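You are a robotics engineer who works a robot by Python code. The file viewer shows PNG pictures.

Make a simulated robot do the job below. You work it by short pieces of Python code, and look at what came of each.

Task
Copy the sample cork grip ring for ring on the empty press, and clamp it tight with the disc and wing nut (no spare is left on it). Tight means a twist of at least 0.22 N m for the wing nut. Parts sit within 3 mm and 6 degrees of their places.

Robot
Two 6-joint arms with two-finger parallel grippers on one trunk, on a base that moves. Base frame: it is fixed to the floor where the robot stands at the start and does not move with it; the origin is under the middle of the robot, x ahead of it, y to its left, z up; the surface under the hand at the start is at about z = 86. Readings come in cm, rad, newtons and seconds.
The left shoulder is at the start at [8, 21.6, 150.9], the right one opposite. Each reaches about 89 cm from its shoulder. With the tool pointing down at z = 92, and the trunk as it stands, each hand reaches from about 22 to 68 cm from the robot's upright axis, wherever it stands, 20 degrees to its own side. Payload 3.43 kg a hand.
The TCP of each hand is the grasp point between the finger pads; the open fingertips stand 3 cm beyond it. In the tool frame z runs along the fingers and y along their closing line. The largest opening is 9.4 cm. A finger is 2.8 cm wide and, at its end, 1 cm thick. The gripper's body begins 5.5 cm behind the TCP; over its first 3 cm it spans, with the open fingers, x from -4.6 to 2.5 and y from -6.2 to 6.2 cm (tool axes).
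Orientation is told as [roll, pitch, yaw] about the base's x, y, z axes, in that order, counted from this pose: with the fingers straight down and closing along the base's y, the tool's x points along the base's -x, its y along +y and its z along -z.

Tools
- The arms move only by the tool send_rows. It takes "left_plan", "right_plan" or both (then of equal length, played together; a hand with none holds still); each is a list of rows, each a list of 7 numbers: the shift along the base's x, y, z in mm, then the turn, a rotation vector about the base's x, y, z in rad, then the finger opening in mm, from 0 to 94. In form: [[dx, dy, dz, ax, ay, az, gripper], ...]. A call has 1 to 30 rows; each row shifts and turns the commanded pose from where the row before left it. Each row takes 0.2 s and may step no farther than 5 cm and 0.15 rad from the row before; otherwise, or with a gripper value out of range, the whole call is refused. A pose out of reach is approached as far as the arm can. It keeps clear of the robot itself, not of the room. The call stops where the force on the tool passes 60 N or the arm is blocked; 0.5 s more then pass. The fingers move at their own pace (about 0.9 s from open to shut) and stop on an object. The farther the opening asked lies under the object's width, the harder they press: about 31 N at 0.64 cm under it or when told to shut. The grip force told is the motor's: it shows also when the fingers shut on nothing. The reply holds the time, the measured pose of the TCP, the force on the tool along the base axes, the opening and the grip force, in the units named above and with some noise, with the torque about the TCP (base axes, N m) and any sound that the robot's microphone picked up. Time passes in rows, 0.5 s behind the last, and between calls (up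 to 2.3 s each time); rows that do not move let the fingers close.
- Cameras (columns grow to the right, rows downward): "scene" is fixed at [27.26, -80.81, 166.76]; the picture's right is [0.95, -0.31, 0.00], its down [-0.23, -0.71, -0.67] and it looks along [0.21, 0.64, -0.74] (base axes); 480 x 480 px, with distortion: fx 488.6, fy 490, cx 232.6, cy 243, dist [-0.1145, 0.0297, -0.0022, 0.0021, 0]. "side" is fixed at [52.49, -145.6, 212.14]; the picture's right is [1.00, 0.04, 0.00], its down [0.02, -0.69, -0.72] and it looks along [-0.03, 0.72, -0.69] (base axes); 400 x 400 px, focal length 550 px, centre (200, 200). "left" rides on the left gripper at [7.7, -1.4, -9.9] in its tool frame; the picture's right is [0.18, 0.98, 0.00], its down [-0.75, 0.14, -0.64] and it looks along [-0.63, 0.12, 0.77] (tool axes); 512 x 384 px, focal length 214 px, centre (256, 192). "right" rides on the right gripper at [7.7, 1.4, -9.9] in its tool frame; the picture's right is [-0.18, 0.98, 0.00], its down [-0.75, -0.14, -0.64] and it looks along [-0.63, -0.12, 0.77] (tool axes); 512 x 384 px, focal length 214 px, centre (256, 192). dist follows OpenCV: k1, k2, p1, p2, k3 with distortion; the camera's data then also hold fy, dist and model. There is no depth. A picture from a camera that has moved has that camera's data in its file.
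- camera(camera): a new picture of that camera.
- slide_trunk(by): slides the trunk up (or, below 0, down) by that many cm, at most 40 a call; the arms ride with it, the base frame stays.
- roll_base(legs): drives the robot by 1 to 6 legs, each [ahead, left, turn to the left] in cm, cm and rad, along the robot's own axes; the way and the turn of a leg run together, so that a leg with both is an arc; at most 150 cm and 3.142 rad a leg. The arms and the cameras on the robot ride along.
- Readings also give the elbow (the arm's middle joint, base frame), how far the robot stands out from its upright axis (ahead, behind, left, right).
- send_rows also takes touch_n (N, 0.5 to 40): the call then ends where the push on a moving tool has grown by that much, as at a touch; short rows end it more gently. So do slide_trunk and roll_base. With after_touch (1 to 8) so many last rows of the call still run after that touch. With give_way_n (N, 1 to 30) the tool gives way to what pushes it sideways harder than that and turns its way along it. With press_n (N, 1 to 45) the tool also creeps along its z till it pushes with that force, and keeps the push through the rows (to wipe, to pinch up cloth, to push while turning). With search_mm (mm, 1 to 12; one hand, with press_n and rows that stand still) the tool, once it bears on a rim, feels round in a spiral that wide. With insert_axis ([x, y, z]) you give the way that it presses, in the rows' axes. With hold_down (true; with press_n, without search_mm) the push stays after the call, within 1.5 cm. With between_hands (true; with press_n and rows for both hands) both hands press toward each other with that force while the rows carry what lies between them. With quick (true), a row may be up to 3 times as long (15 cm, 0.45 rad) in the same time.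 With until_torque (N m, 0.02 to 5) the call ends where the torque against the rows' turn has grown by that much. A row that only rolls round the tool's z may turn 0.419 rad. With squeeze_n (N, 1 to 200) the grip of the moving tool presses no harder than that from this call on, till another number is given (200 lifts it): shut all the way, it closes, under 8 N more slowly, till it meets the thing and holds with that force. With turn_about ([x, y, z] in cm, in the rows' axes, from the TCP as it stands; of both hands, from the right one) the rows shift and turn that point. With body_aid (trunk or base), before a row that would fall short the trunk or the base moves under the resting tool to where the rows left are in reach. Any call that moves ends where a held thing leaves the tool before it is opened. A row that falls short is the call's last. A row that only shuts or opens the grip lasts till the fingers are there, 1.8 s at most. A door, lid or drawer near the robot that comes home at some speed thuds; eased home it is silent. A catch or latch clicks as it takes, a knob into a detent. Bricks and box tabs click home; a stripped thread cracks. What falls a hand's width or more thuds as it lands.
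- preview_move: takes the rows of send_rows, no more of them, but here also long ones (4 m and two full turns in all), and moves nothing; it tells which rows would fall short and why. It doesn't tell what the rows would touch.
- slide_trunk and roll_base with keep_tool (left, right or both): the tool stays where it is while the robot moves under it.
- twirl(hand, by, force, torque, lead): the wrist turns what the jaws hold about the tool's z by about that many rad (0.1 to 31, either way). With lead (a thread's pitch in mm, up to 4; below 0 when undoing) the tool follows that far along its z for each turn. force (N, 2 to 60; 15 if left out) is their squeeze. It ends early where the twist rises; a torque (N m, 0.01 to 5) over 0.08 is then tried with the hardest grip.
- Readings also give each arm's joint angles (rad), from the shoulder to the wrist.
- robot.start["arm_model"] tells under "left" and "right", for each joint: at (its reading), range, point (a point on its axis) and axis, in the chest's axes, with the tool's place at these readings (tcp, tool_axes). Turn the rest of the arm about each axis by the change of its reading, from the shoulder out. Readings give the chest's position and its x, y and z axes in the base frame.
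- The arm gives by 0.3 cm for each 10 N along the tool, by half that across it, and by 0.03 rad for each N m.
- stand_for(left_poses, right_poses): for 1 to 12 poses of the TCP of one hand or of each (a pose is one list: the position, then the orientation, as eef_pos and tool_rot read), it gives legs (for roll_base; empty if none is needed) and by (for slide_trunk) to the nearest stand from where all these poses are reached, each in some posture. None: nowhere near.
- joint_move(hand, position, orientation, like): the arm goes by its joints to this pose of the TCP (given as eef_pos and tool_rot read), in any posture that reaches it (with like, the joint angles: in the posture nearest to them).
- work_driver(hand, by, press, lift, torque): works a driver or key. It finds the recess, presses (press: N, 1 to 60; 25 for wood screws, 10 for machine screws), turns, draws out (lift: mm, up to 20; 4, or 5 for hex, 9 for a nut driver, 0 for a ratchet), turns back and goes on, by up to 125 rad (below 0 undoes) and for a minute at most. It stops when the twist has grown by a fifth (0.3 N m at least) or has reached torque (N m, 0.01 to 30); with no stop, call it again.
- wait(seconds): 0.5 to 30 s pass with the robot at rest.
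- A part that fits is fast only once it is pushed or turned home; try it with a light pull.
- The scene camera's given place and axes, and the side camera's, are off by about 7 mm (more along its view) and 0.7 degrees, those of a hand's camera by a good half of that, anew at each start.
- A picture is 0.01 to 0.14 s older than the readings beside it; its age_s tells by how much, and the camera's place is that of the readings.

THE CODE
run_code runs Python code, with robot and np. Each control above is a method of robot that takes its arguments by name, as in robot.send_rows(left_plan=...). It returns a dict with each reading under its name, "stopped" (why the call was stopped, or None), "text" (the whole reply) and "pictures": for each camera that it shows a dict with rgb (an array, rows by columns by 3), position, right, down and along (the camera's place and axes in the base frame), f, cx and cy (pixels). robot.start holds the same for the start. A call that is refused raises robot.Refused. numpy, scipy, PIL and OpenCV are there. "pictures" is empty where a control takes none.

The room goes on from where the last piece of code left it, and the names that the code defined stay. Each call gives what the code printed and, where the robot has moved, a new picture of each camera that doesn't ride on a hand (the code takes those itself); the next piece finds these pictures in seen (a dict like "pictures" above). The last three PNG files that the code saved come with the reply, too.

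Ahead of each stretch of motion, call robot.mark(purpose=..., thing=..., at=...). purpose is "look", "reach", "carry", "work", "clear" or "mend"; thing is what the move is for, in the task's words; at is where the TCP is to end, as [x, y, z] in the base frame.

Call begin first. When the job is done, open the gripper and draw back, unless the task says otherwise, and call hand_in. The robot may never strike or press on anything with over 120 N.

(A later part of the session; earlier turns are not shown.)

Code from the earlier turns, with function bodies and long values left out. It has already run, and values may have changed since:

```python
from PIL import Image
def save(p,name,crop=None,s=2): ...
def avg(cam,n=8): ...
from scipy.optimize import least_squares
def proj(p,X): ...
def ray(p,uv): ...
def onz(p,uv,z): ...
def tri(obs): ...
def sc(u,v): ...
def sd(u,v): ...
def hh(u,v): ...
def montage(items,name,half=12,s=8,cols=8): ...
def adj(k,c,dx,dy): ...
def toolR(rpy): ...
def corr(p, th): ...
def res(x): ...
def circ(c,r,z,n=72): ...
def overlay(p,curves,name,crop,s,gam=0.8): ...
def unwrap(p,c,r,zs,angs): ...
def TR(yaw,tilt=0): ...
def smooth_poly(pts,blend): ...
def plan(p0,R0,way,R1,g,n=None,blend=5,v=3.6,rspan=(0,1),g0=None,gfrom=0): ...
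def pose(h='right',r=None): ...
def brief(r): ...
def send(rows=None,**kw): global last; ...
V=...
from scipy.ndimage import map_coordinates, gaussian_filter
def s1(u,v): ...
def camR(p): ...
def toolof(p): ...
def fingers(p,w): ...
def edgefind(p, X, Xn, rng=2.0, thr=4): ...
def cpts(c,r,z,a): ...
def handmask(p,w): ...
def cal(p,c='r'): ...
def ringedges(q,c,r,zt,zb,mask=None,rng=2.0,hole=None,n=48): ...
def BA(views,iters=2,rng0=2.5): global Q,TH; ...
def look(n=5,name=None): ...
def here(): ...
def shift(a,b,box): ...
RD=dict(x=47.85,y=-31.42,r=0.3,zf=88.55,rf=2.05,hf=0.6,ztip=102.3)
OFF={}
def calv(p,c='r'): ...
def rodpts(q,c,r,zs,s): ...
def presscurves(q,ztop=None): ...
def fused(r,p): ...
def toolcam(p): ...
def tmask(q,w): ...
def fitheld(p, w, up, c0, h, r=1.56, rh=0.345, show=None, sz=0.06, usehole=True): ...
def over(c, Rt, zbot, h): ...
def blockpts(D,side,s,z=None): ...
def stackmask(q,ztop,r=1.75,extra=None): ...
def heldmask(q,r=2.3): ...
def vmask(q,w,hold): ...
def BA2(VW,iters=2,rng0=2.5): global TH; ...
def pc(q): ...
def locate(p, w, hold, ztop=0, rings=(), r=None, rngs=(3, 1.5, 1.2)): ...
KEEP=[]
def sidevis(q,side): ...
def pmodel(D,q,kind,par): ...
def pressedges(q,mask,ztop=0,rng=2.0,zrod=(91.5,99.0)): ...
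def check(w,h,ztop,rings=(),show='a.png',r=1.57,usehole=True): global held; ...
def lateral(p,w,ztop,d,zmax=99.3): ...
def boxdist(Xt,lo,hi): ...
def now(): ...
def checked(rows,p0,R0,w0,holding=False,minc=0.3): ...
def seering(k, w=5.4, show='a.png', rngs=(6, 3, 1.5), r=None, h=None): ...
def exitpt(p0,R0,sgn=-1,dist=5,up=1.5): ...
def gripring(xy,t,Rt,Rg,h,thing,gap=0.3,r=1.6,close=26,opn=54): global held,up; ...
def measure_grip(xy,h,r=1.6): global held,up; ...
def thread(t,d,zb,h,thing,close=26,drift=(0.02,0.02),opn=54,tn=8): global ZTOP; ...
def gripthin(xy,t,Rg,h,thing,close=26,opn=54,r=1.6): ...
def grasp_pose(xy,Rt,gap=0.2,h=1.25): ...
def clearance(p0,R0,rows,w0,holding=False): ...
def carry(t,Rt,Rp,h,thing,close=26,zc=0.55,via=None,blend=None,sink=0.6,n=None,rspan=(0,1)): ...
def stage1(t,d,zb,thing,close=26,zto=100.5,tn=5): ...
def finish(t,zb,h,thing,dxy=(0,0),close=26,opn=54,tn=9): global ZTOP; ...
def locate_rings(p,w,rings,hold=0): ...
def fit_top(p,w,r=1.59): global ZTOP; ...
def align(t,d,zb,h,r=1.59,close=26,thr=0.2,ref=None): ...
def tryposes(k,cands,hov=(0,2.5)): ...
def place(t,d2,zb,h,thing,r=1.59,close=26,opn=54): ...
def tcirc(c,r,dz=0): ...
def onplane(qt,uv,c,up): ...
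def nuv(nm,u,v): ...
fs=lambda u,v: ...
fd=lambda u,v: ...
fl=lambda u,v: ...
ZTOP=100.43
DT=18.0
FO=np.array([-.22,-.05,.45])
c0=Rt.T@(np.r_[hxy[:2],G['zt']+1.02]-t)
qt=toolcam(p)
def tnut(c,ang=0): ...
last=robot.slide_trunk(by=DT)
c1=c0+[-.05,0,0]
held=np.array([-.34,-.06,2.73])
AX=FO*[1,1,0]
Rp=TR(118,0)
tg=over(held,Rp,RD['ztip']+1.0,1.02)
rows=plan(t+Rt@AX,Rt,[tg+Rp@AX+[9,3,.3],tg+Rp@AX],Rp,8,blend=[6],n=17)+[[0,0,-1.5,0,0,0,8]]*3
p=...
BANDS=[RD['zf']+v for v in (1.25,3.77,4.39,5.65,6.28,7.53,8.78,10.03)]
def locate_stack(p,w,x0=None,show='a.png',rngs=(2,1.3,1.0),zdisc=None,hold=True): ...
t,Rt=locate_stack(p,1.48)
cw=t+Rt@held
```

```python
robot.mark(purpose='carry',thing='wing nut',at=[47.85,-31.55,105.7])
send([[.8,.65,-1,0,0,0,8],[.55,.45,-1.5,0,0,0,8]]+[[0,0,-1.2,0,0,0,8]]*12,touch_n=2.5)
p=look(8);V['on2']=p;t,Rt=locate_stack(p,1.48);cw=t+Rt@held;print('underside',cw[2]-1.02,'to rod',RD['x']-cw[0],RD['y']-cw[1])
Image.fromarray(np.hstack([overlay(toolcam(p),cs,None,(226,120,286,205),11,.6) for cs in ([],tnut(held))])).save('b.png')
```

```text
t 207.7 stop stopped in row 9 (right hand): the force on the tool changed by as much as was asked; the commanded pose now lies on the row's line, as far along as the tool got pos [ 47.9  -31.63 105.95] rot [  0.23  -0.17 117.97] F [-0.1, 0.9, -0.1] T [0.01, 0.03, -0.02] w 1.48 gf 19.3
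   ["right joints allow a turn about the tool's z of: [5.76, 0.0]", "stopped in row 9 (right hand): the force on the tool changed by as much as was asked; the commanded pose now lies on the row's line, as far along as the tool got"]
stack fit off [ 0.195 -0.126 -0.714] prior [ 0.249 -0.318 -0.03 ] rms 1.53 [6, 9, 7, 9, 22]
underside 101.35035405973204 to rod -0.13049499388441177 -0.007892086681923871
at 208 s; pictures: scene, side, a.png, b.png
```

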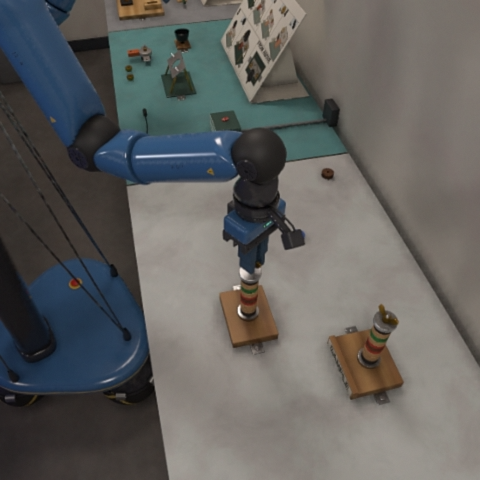

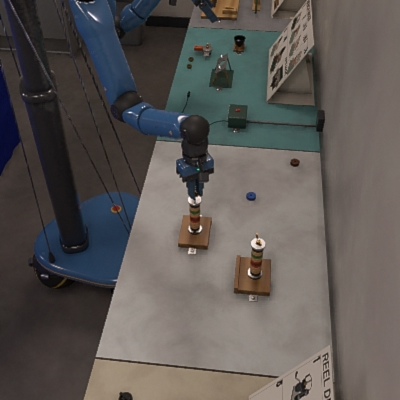

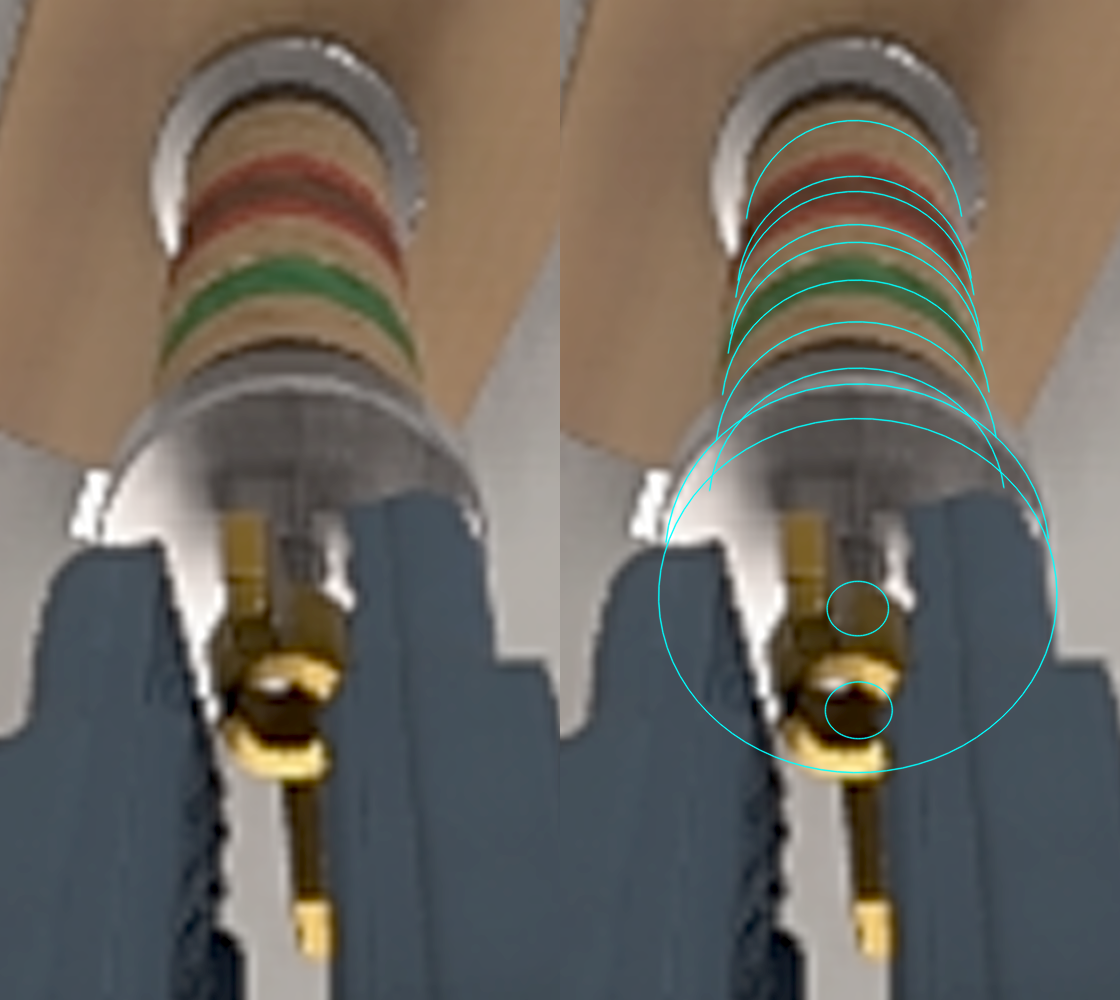

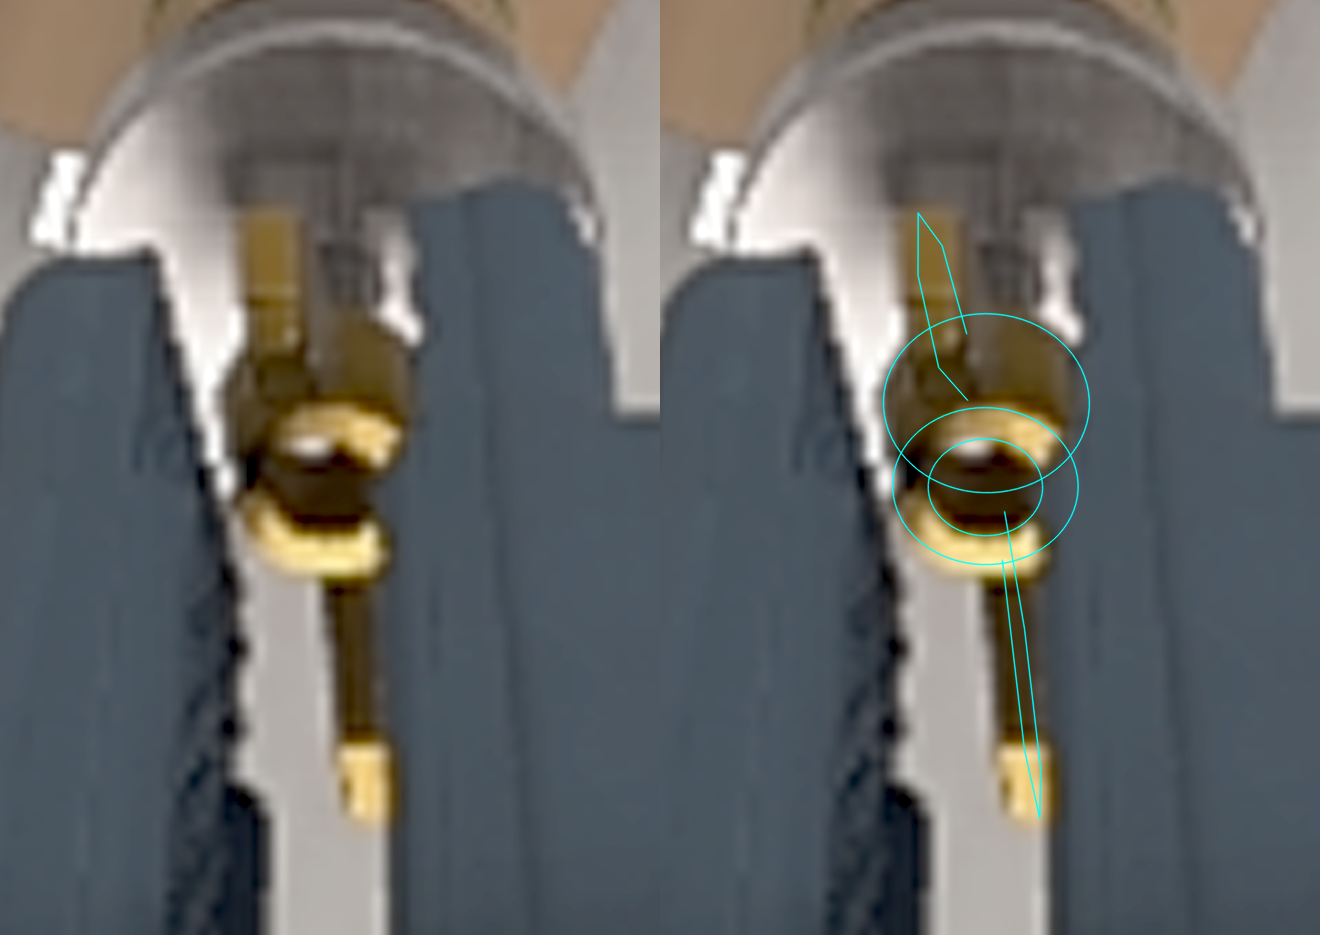

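```python
def x0_from_reading(p):
    tt,Rt=toolof(p);return np.array(last['right_eef_pos'])+[.2,0,-.02]-(Rt@AX)*[1,1,0]-tt
def locate_stack(p,w,show='a.png',rngs=(2,1.3,1.0),zdisc=None):
    zd=zdisc or ZTOP;KEEP.append(p);tt,Rt=toolof(p);c=np.array([RD['x'],RD['y']])
    off0=0.7*x0_from_reading(p)+0.3*((Rt@-AX)*[1,1,0]+[.19,-.10,-.03]);x=off0.copy()
    for it,rng in enumerate((3,)+tuple(rngs)):
        OFF[id(p)]=x;q=calv(p);mask=tmask(toolcam(p),w);d=q['position'][:2]-c;a0=np.arctan2(d[1],d[0]);E=[]
        def add(r,z,a,sg):
            e,nr,ok=edgefind(q,cpts(c,r,z,a),cpts(c,r,z,a+.01),rng,5);ok&=mask[e[:,1].round().astype(int),e[:,0].round().astype(int)]==0
            if ok.sum()>2: E.append((r,z,a[ok],e[ok],nr[ok],sg))
        if it>0:
            for z in BANDS[4:7]+BANDS[1:2]: add(1.58,z,a0+np.linspace(-1.1,1.1,24),.7)
            add(1.94,zd-.75,a0+np.r_[np.linspace(-1.35,-.6,14),np.linspace(.6,1.35,14)],.4)
            add(1.94,zd-.05,a0+np.r_[np.linspace(-2.6,-1.45,18),np.linspace(1.45,2.6,18)],.4)
        EP=[e for e in pressedges(q,vmask(q,w,1),zd,rng) if e[0]=='blk']
        def res(x):
            qq=cal(p);qq['position']=qq['position']+x
            return np.concatenate([((proj(qq,cpts(c,r,z,a))-e)*nr).sum(1)/sg for r,z,a,e,nr,sg in E]+[((proj(qq,pmodel(RD,qq,k,par))-e)*nr).sum(1)/1.2 for k,par,e,nr in EP]+[(x-off0)/[.12,.12,.03]])
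        so=least_squares(res,x,loss='linear' if it==0 else 'soft_l1');x=so.x
    OFF[id(p)]=x;q=calv(p);print('stack fit off',x.round(3),'prior',off0.round(3),'rms',np.sqrt(np.mean(so.fun**2)).round(2),[len(e[2]) for e in E])
    if show:
        cs=[cpts(c,1.58,z,a0+np.linspace(-1.4,1.4,30)) for z in BANDS]+[circ(c,1.94,zd),cpts(c,1.94,zd-.78,a0+np.linspace(-1.4,1.4,30)),circ(c,.3,zd),circ(c,.3,RD['ztip'])]
        Image.fromarray(np.hstack([overlay(q,k,None,(220,75,290,200),8,.65) for k in([],cs)])).save(show)
    return tt+x,Rt
t,Rt=locate_stack(p,1.48);cw=t+Rt@held;print('underside',cw[2]-1.02,'to rod',RD['x']-cw[0],RD['y']-cw[1])
```

```text
stack fit off [ 0.084 -0.139  0.075] prior [ 0.234 -0.225  0.072] rms 0.66 [19, 24, 22, 22, 17]
underside 102.13936100283246 to rod -0.019228466319837878 0.005181957940788351
at 208 s; pictures: a.png
```

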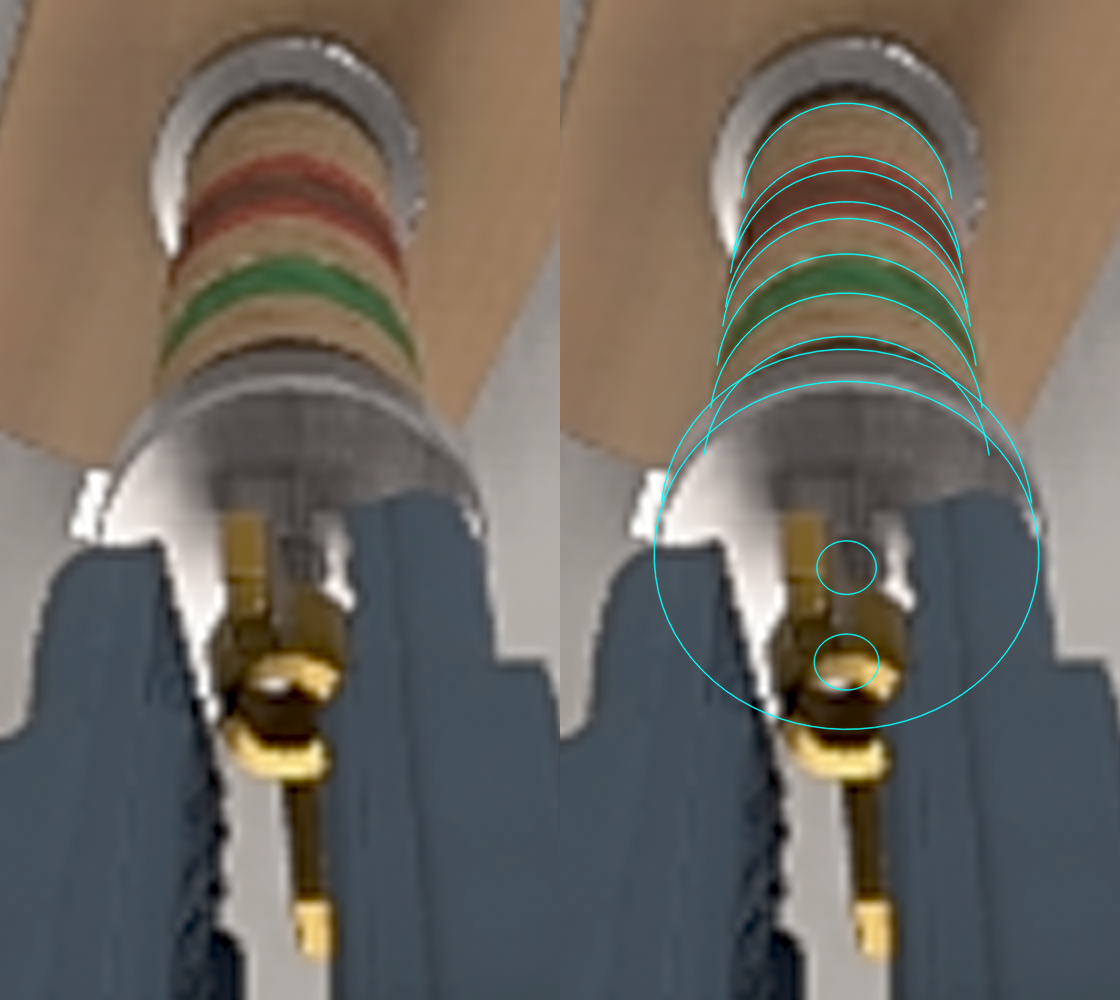

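```python
send([[-.65,-.33,0.2,0,0,0,8]]+[[0,0,-.8,0,0,0,8]]*7,touch_n=3.5)
p=look(8);V['on3']=p;t,Rt=locate_stack(p,1.48);cw=t+Rt@held;print('underside',cw[2]-1.02,'to rod',RD['x']-cw[0],RD['y']-cw[1])
Image.fromarray(np.hstack([overlay(toolcam(pp),[],None,(226,120,286,205),11,.6) for pp in (V['on2'],p)])).save('b.png')
```

```text
t 209.7 stop None pos [ 47.61 -31.62 105.37] rot [-6.0000e-02 -2.3000e-01  1.1809e+02] F [0.7, 2.6, 1.1] T [0.1, -0.04, 0.0] w 1.48 gf 20.1
   ["right joints allow a turn about the tool's z of: [5.76, 0.0]"]
stack fit off [ 0.244 -0.167 -0.064] prior [ 0.224 -0.244 -0.068] rms 0.74 [21, 24, 22, 22, 17]
underside 101.62168832184405 to rod 0.09108548418428342 -0.005082650852063608
at 210 s; pictures: scene, side, a.png, b.png
```

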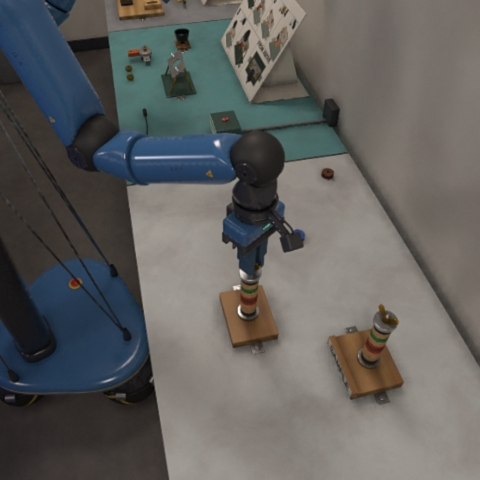

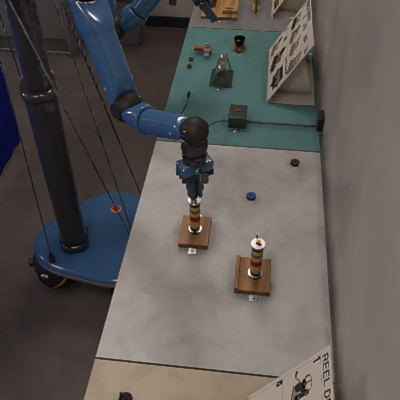

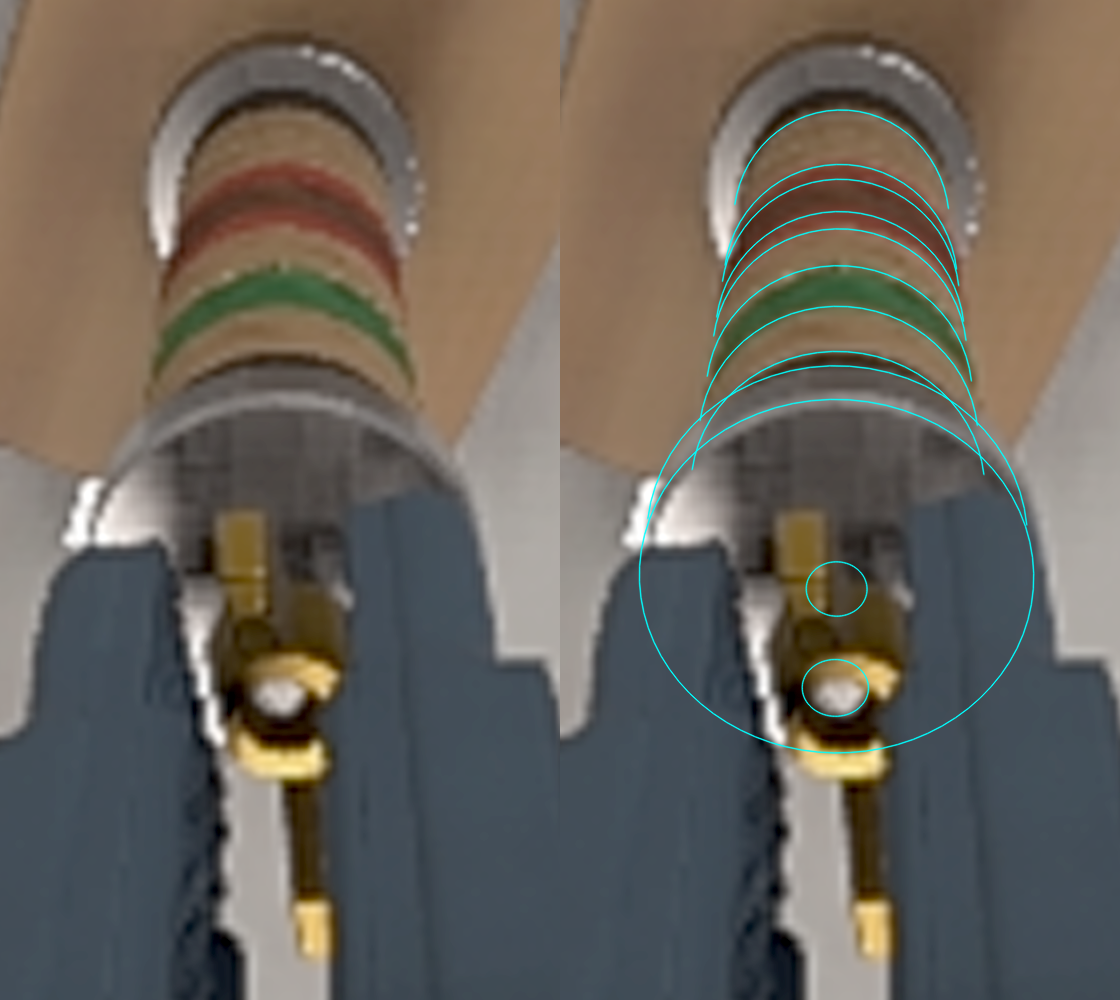

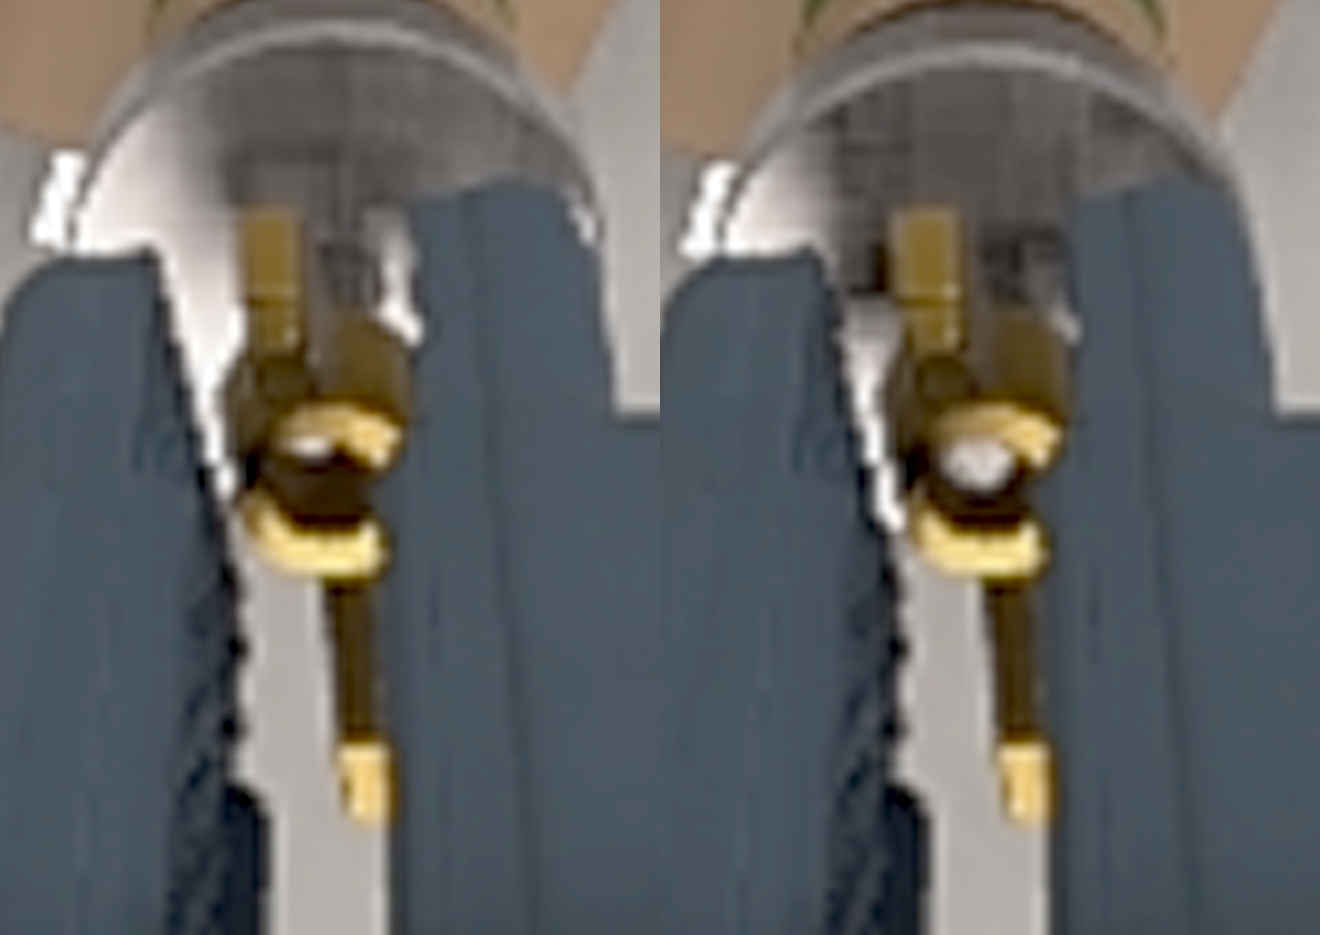

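```python
send([[.4,.6,-.5,0,0,0,8]]+[[0,0,-1.0,0,0,0,8]]*11,touch_n=4)
p=look(8);V['on4']=p;t,Rt=locate_stack(p,1.48);cw=t+Rt@held;print('underside',cw[2]-1.02,'to rod',RD['x']-cw[0],RD['y']-cw[1])
Image.fromarray(np.hstack([overlay(toolcam(pp),[],None,(226,120,286,205),11,.6) for pp in (V['on3'],p)])).save('b.png')
```

```text
t 212.5 stop stopped in row 11 (right hand): the force on the tool changed by as much as was asked; the commanded pose now lies on the row's line, as far along as the tool got pos [ 47.8  -31.62 104.74] rot [ 6.0000e-02 -2.3000e-01  1.1809e+02] F [0.1, -0.7, 0.6] T [0.02, 0.02, 0.03] w 1.48 gf 19.9
   ["right joints allow a turn about the tool's z of: [5.76, 0.0]", "stopped in row 11 (right hand): the force on the tool changed by as much as was asked; the commanded pose now lies on the row's line, as far along as the tool got"]
stack fit off [ 0.301 -0.133  0.004] prior [ 0.329 -0.249 -0.001] rms 0.56 [22, 24, 21, 23, 11]
underside 100.96343434297779 to rod -0.0028069550977249946 -0.04429854930577193
at 212 s; pictures: scene, side, a.png, b.png
```

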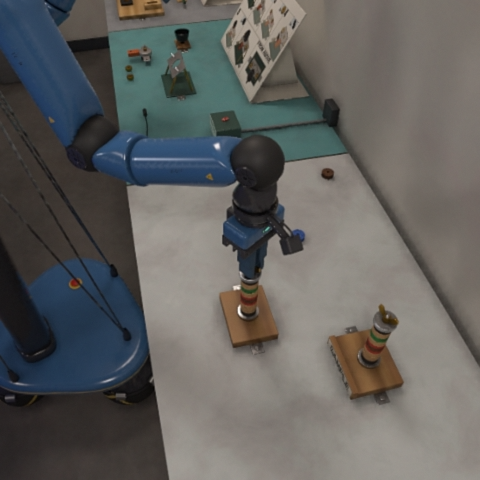

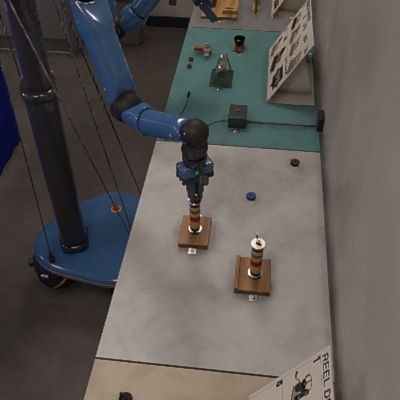

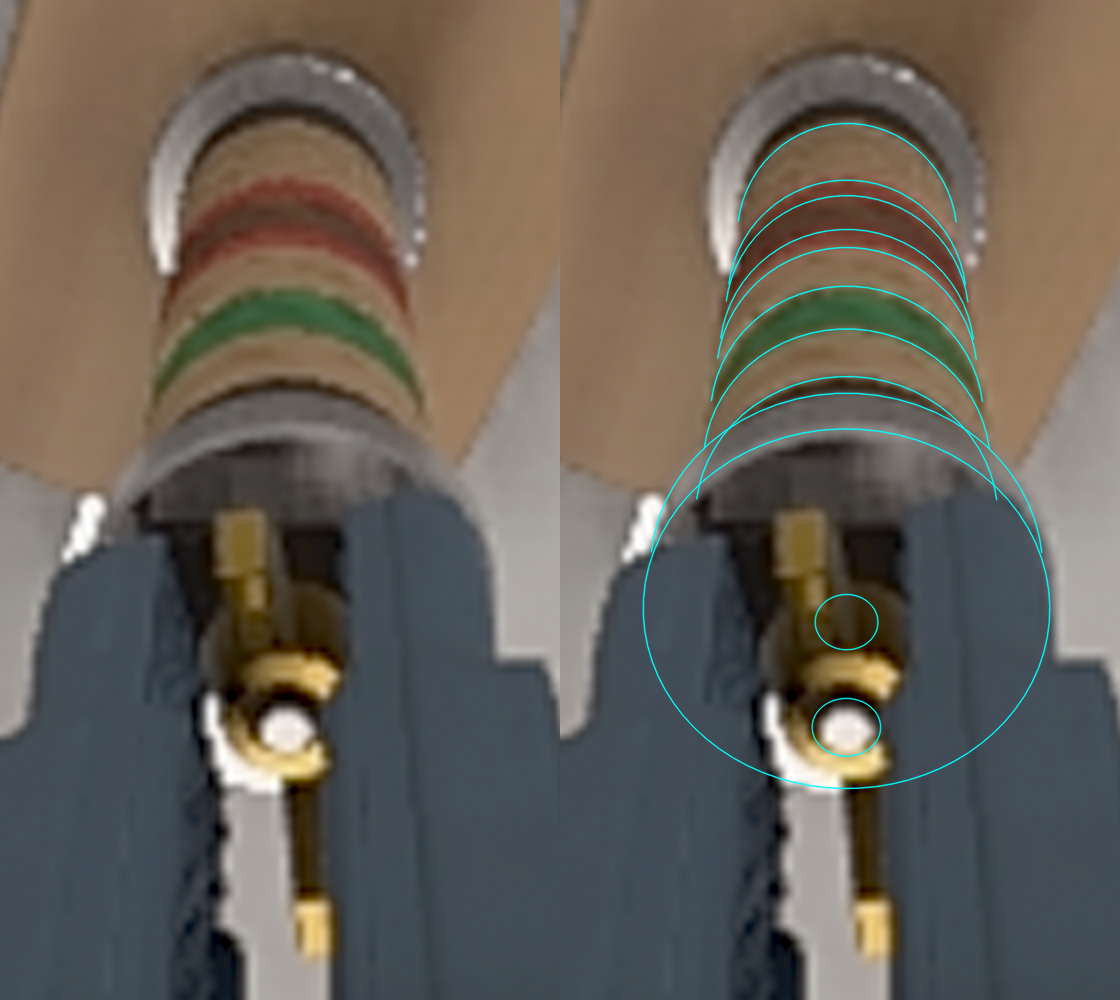

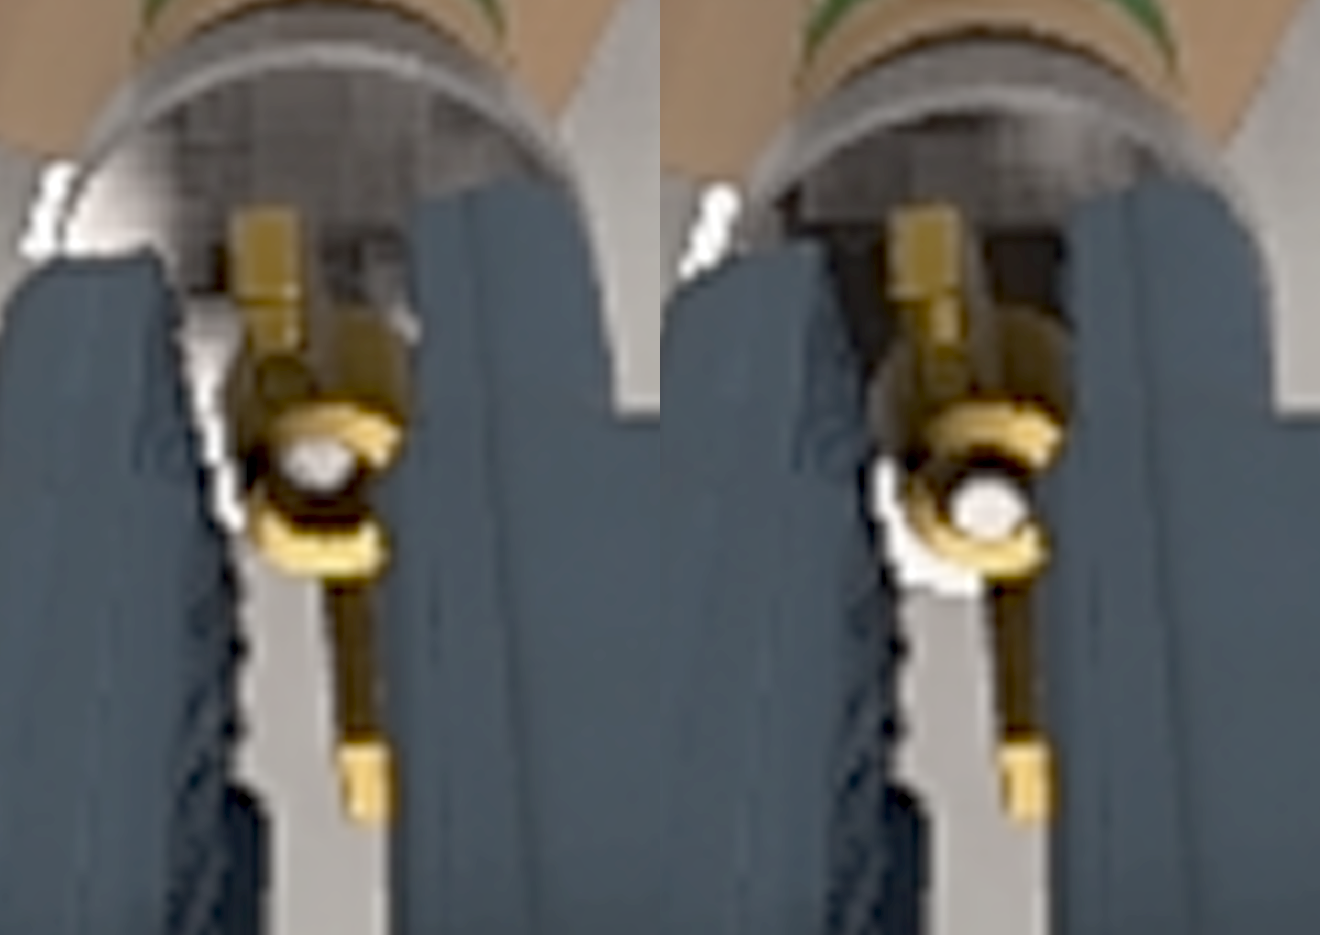

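```python
qt=toolcam(p);dr=ray(qt,(226+327.5/11-.5,120+510.5/11-.5));tip=qt['position']+dr*((t[2]-RD['ztip'])-qt['position'][2])/dr[2];print('rod tip in tool',tip.round(3))
ecc=((tip+held)/2-AX)*[1,1,0];ta=(Rt@ecc)*[1,1,0];print(ecc,ta)
def turnrows(ang,g,vmax=0.4,n=None):
    n=n or int(np.ceil(abs(ang)/vmax))+1;w=np.ones(n)
    if n>3: w[0]=w[-1]=.5
    w=w/w.sum()*ang;return [[0,0,0,0,0,float(a),g] for a in w]
robot.mark(purpose='work',thing='wing nut',at=[47.7,-31.5,104.6])
rows=turnrows(-5.7,8,n=24)
try:
    send(rows,press_n=3,until_torque=0.15,turn_about=[float(v) for v in ta])
except robot.Refused as e: print('refused',e)
print(last['text'])
```

```text
rod tip in tool [-0.339 -0.045  2.463]
[-0.11944566 -0.00252175  0.        ] [-0.0537766   0.10668493  0.        ]
t 217.7 stop None pos [ 47.92 -31.64 104.63] rot [ 0.0000e+00 -6.0000e-02  1.5097e+02] F [-0.1, 1.9, 3.1] T [0.06, 0.0, 0.02] w 1.48 gf 19.3
   ["right joints allow a turn about the tool's z of: [0.175, -5.76]"]
time: 217.7
left_eef_pos: [49.9, 50.48, 120.61]
left_tool_rot: [0.003, -0.629, 0.17]
left_force: [0.9, -0.4, 0.9]
left_torque: [0.0, 0.01, -0.02]
left_grip_width: 9.41
left_gripper_force: 0.1
left_joint angles: [-0.11, 0.171, 0.0, 2.265, -0.014, -1.808, 0.016]
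left_elbow: [14.85, 45.22, 115.53]
right_eef_pos: [47.92, -31.64, 104.63]
right_tool_rot: [0.0, -0.001, 2.635]
right_force: [-0.1, 1.9, 3.1]
right_torque: [0.06, 0.0, 0.02]
right_grip_width: 1.48
right_gripper_force: 19.3
right_joint angles: [1.066, 0.33, 0.0, 1.599, 0.0, -1.929, 2.836]
right_elbow: [26.56, -9.25, 117.25]
right joints allow a turn about the tool's z of: [0.175, -5.76]
trunk travel left (down, up): [-83.7, 0.3]
robot x, y, heading: [3.16, 21.01, 0.252]
stands out: [56.4, 38.1, 35.9, 71.0]
chest position: [2.83, 20.88, 150.49]
chest axes: [[0.968, 0.2511, -0.0001], [-0.2511, 0.968, -0.0005], [0.0, 0.0005, 1.0]]
at 218 s; pictures: scene, side
```

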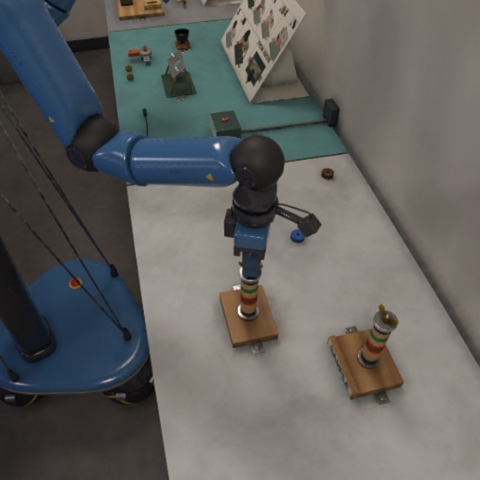

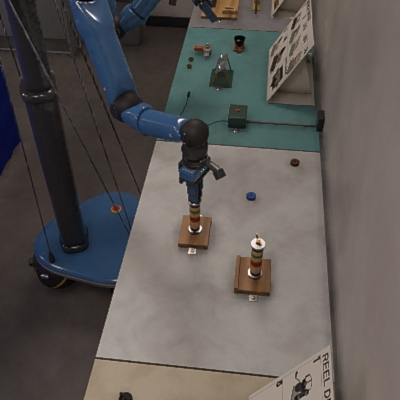

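```python
p=look(8);V['s1']=p;t,Rt=locate_stack(p,1.48);cw=t+Rt@held;print('underside',cw[2]-1.02,'to rod',RD['x']-cw[0],RD['y']-cw[1])
Image.fromarray(np.hstack([overlay(toolcam(pp),[],None,(226,120,286,205),11,.8) for pp in (V['on4'],p)])).save('b.png')
```

```text
stack fit off [ 0.312 -0.048 -0.036] prior [ 0.453 -0.214 -0.029] rms 0.62 [23, 24, 21, 22, 14]
underside 100.85279787874732 to rod 0.04141686589776583 -0.04348984447488391
at 218 s; pictures: a.png, b.png
```

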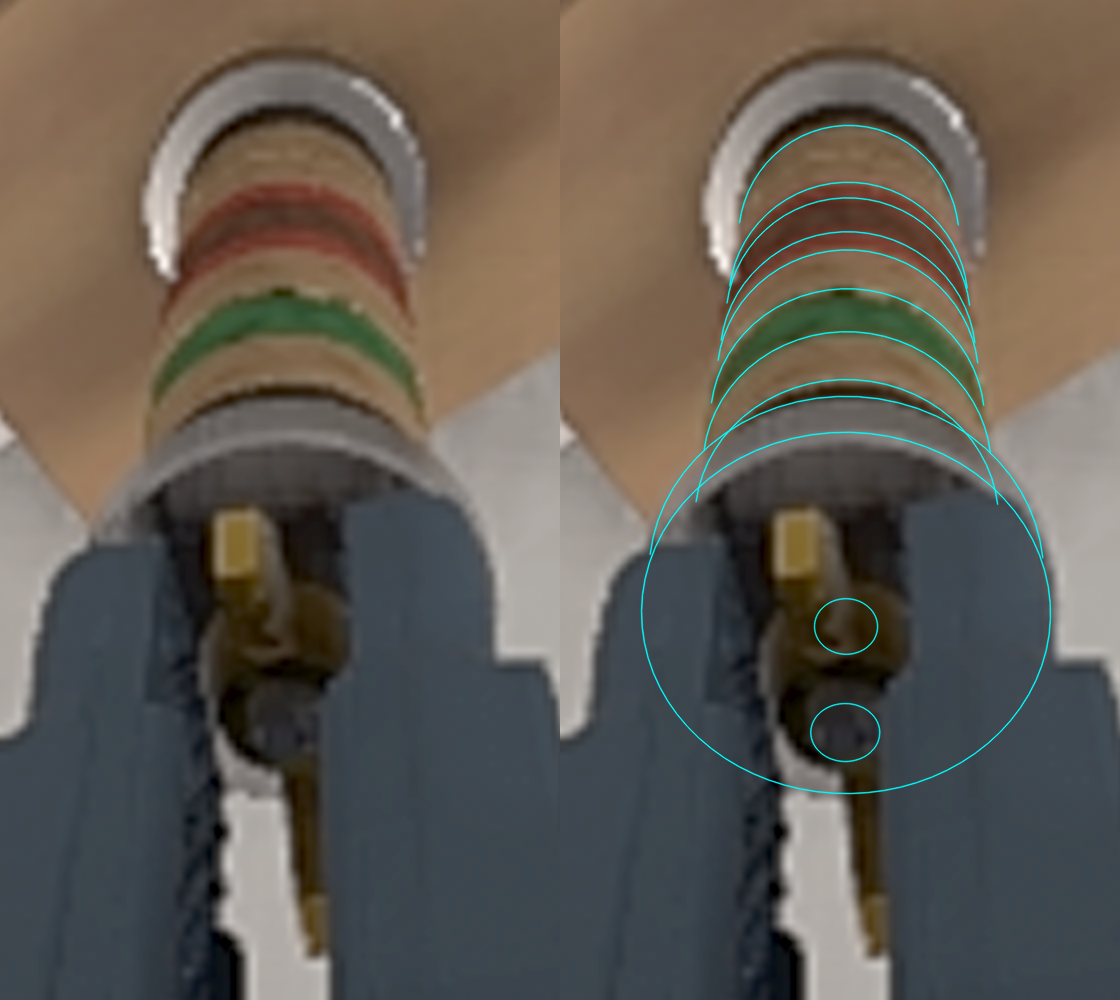

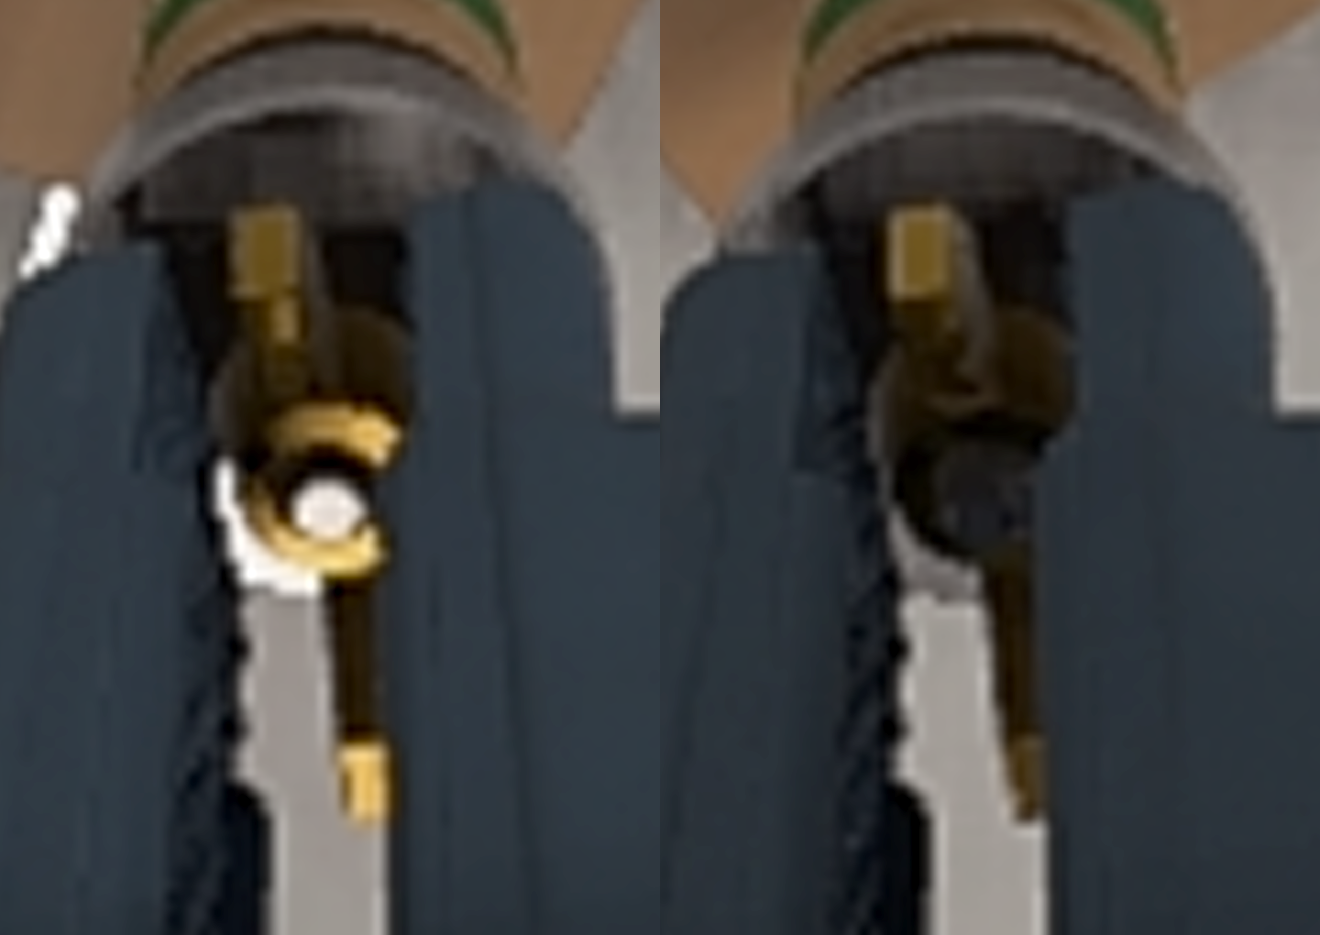

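```python
YAW=151.0-360
def regrip(back,shift=(0,0,0.7),close=8,show='b.png'):
    global YAW
    rows=[[0,0,0,0,0,0,54],[*map(float,shift),0,0,0,54]]+turnrows(np.radians(back),54,0.41)
    send(rows);YAW+=back
    p=look(6);tt,Rt=locate_stack(p,5.4,show=None);c=Rt.T@(np.array([RD['x'],RD['y'],RD['ztip']])-tt);print('rod tip in tool',c.round(3),'axis error (base)',(Rt@((c-AX)*[1,1,0]))[:2].round(3))
    overlay(calv(p),[circ((RD['x'],RD['y']),.25,RD['ztip'])],show,(206,110,306,210),8,.65);return p,tt,Rt
robot.mark(purpose='work',thing='wing nut',at=[47.75,-31.5,104.6])
p,t,Rt=regrip(330,(-1.0,0.9,0.7))
```

```text
t 222.3 stop None pos [ 47.79 -31.43 104.59] rot [  0.34   0.   121.3 ] F [-0.1, 0.1, 0.2] T [-0.05, -0.03, 0.02] w 5.44 gf 0.0
   ["right joints allow a turn about the tool's z of: [5.934, 0.0]"]
stack fit off [ 0.261 -0.07  -0.023] prior [ 0.395 -0.183  0.01 ] rms 0.81 [23, 24, 20, 23, 23, 34]
rod tip in tool [-0.097 -0.08   2.269] axis error (base) [ 0.089 -0.09 ]
at 222 s; pictures: scene, side, b.png
```

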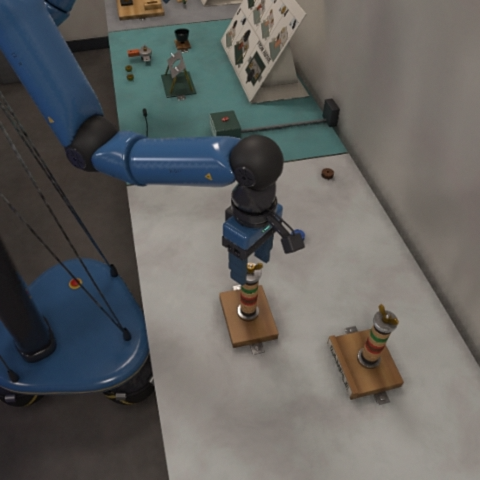

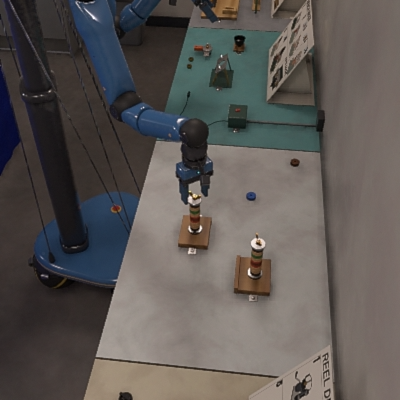

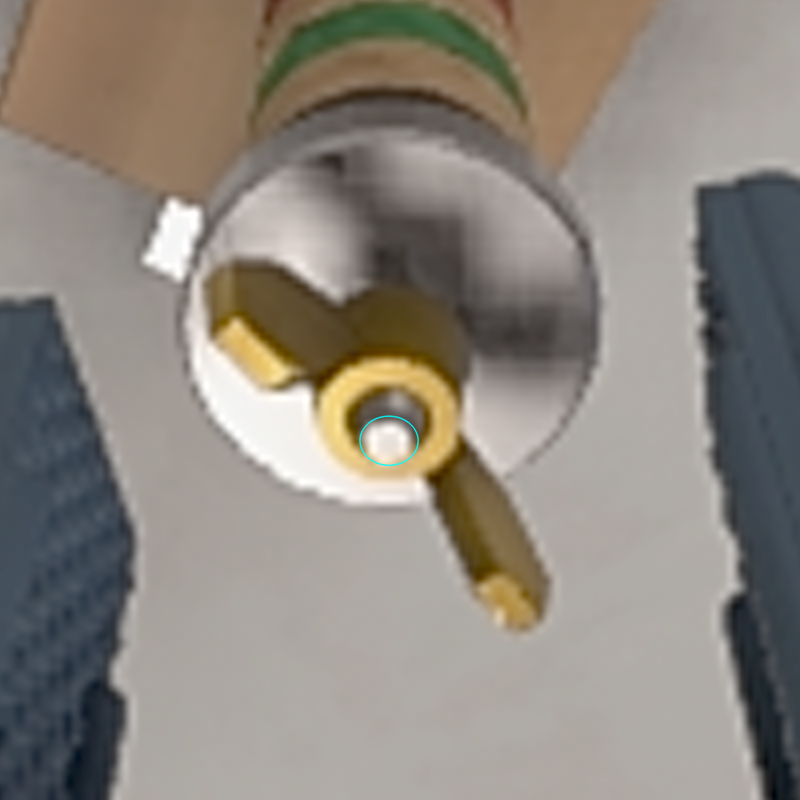

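```python
def wingangle(p,zw):
    # direction of the wings in the base frame from the brass pixels
    q=calv(p);f=p['f32'];best=[]
    m=((f[...,0]-f[...,2])/(f[...,0]+f[...,2]+8)>0.33)&(f[...,1]>0.6*f[...,0])
    for a in np.radians(np.arange(0,180,1.)):
        e=np.array([np.cos(a),np.sin(a),0])
        X=np.array([np.array([RD['x'],RD['y'],zw])+s*r*e+[0,0,z] for s in(-1,1) for r,z in[(1.2,1.0),(1.3,1.4),(1.5,1.0),(1.6,1.4),(1.6,1.8),(1.9,1.3),(1.9,1.8),(2.0,1.6)]])
        uv=proj(q,X);best.append(map_coordinates(gaussian_filter(m.astype(float),1.0),[uv[:,1],uv[:,0]],order=1).mean())
    best=np.array(best);return float(best.argmax()),best.max().round(2)
print('wings',wingangle(p,100.85),'jaws',YAW)
def stroke(ang,shift=(0,0,0),close=8,tq=0.13,vmax=0.36,press=2):
    global YAW
    rows=([[*map(float,shift),0,0,0,54]] if np.any(shift) else [])+[[0,0,0,0,0,0,close]]
    send(rows);y0=last['right_tool_rot'][2];j0=last['right_joint angles'][6]
    send(turnrows(-np.radians(ang),close,vmax),press_n=press,until_torque=tq)
    YAW-=np.degrees(last['right_joint angles'][6]-j0);print('yaw',YAW)
stroke(333,(0.7,-0.7,0.3))
p=look(6);t,Rt=locate_stack(p,1.48,show=None);overlay(toolcam(p),[],'a.png',(216,110,296,210),8,.65);print(t)
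```

```text
wings (149.0, np.float64(0.96)) jaws 121.0
t 223.6 stop None pos [ 47.77 -31.49 104.66] rot [ 3.400e-01 -1.100e-01  1.213e+02] F [-0.4, -0.1, 0.0] T [0.0, -0.01, 0.01] w 1.46 gf 18.6
   ["right joints allow a turn about the tool's z of: [5.934, 0.0]"]
t 228.1 stop None pos [ 47.78 -31.4  104.56] rot [ 1.7000e-01 -6.0000e-02  1.4834e+02] F [0.2, 2.4, 3.3] T [-0.04, -0.04, 0.03] w 1.45 gf 18.7
   ["right joints allow a turn about the tool's z of: [0.0, -5.76]"]
yaw -212.00307053003445
stack fit off [ 0.211 -0.12  -0.107] prior [ 0.326 -0.129 -0.107] rms 0.63 [23, 23, 23, 22, 17]
[ 48.036906   -31.60432137 104.57250635]
at 228 s; pictures: scene, side, a.png
```

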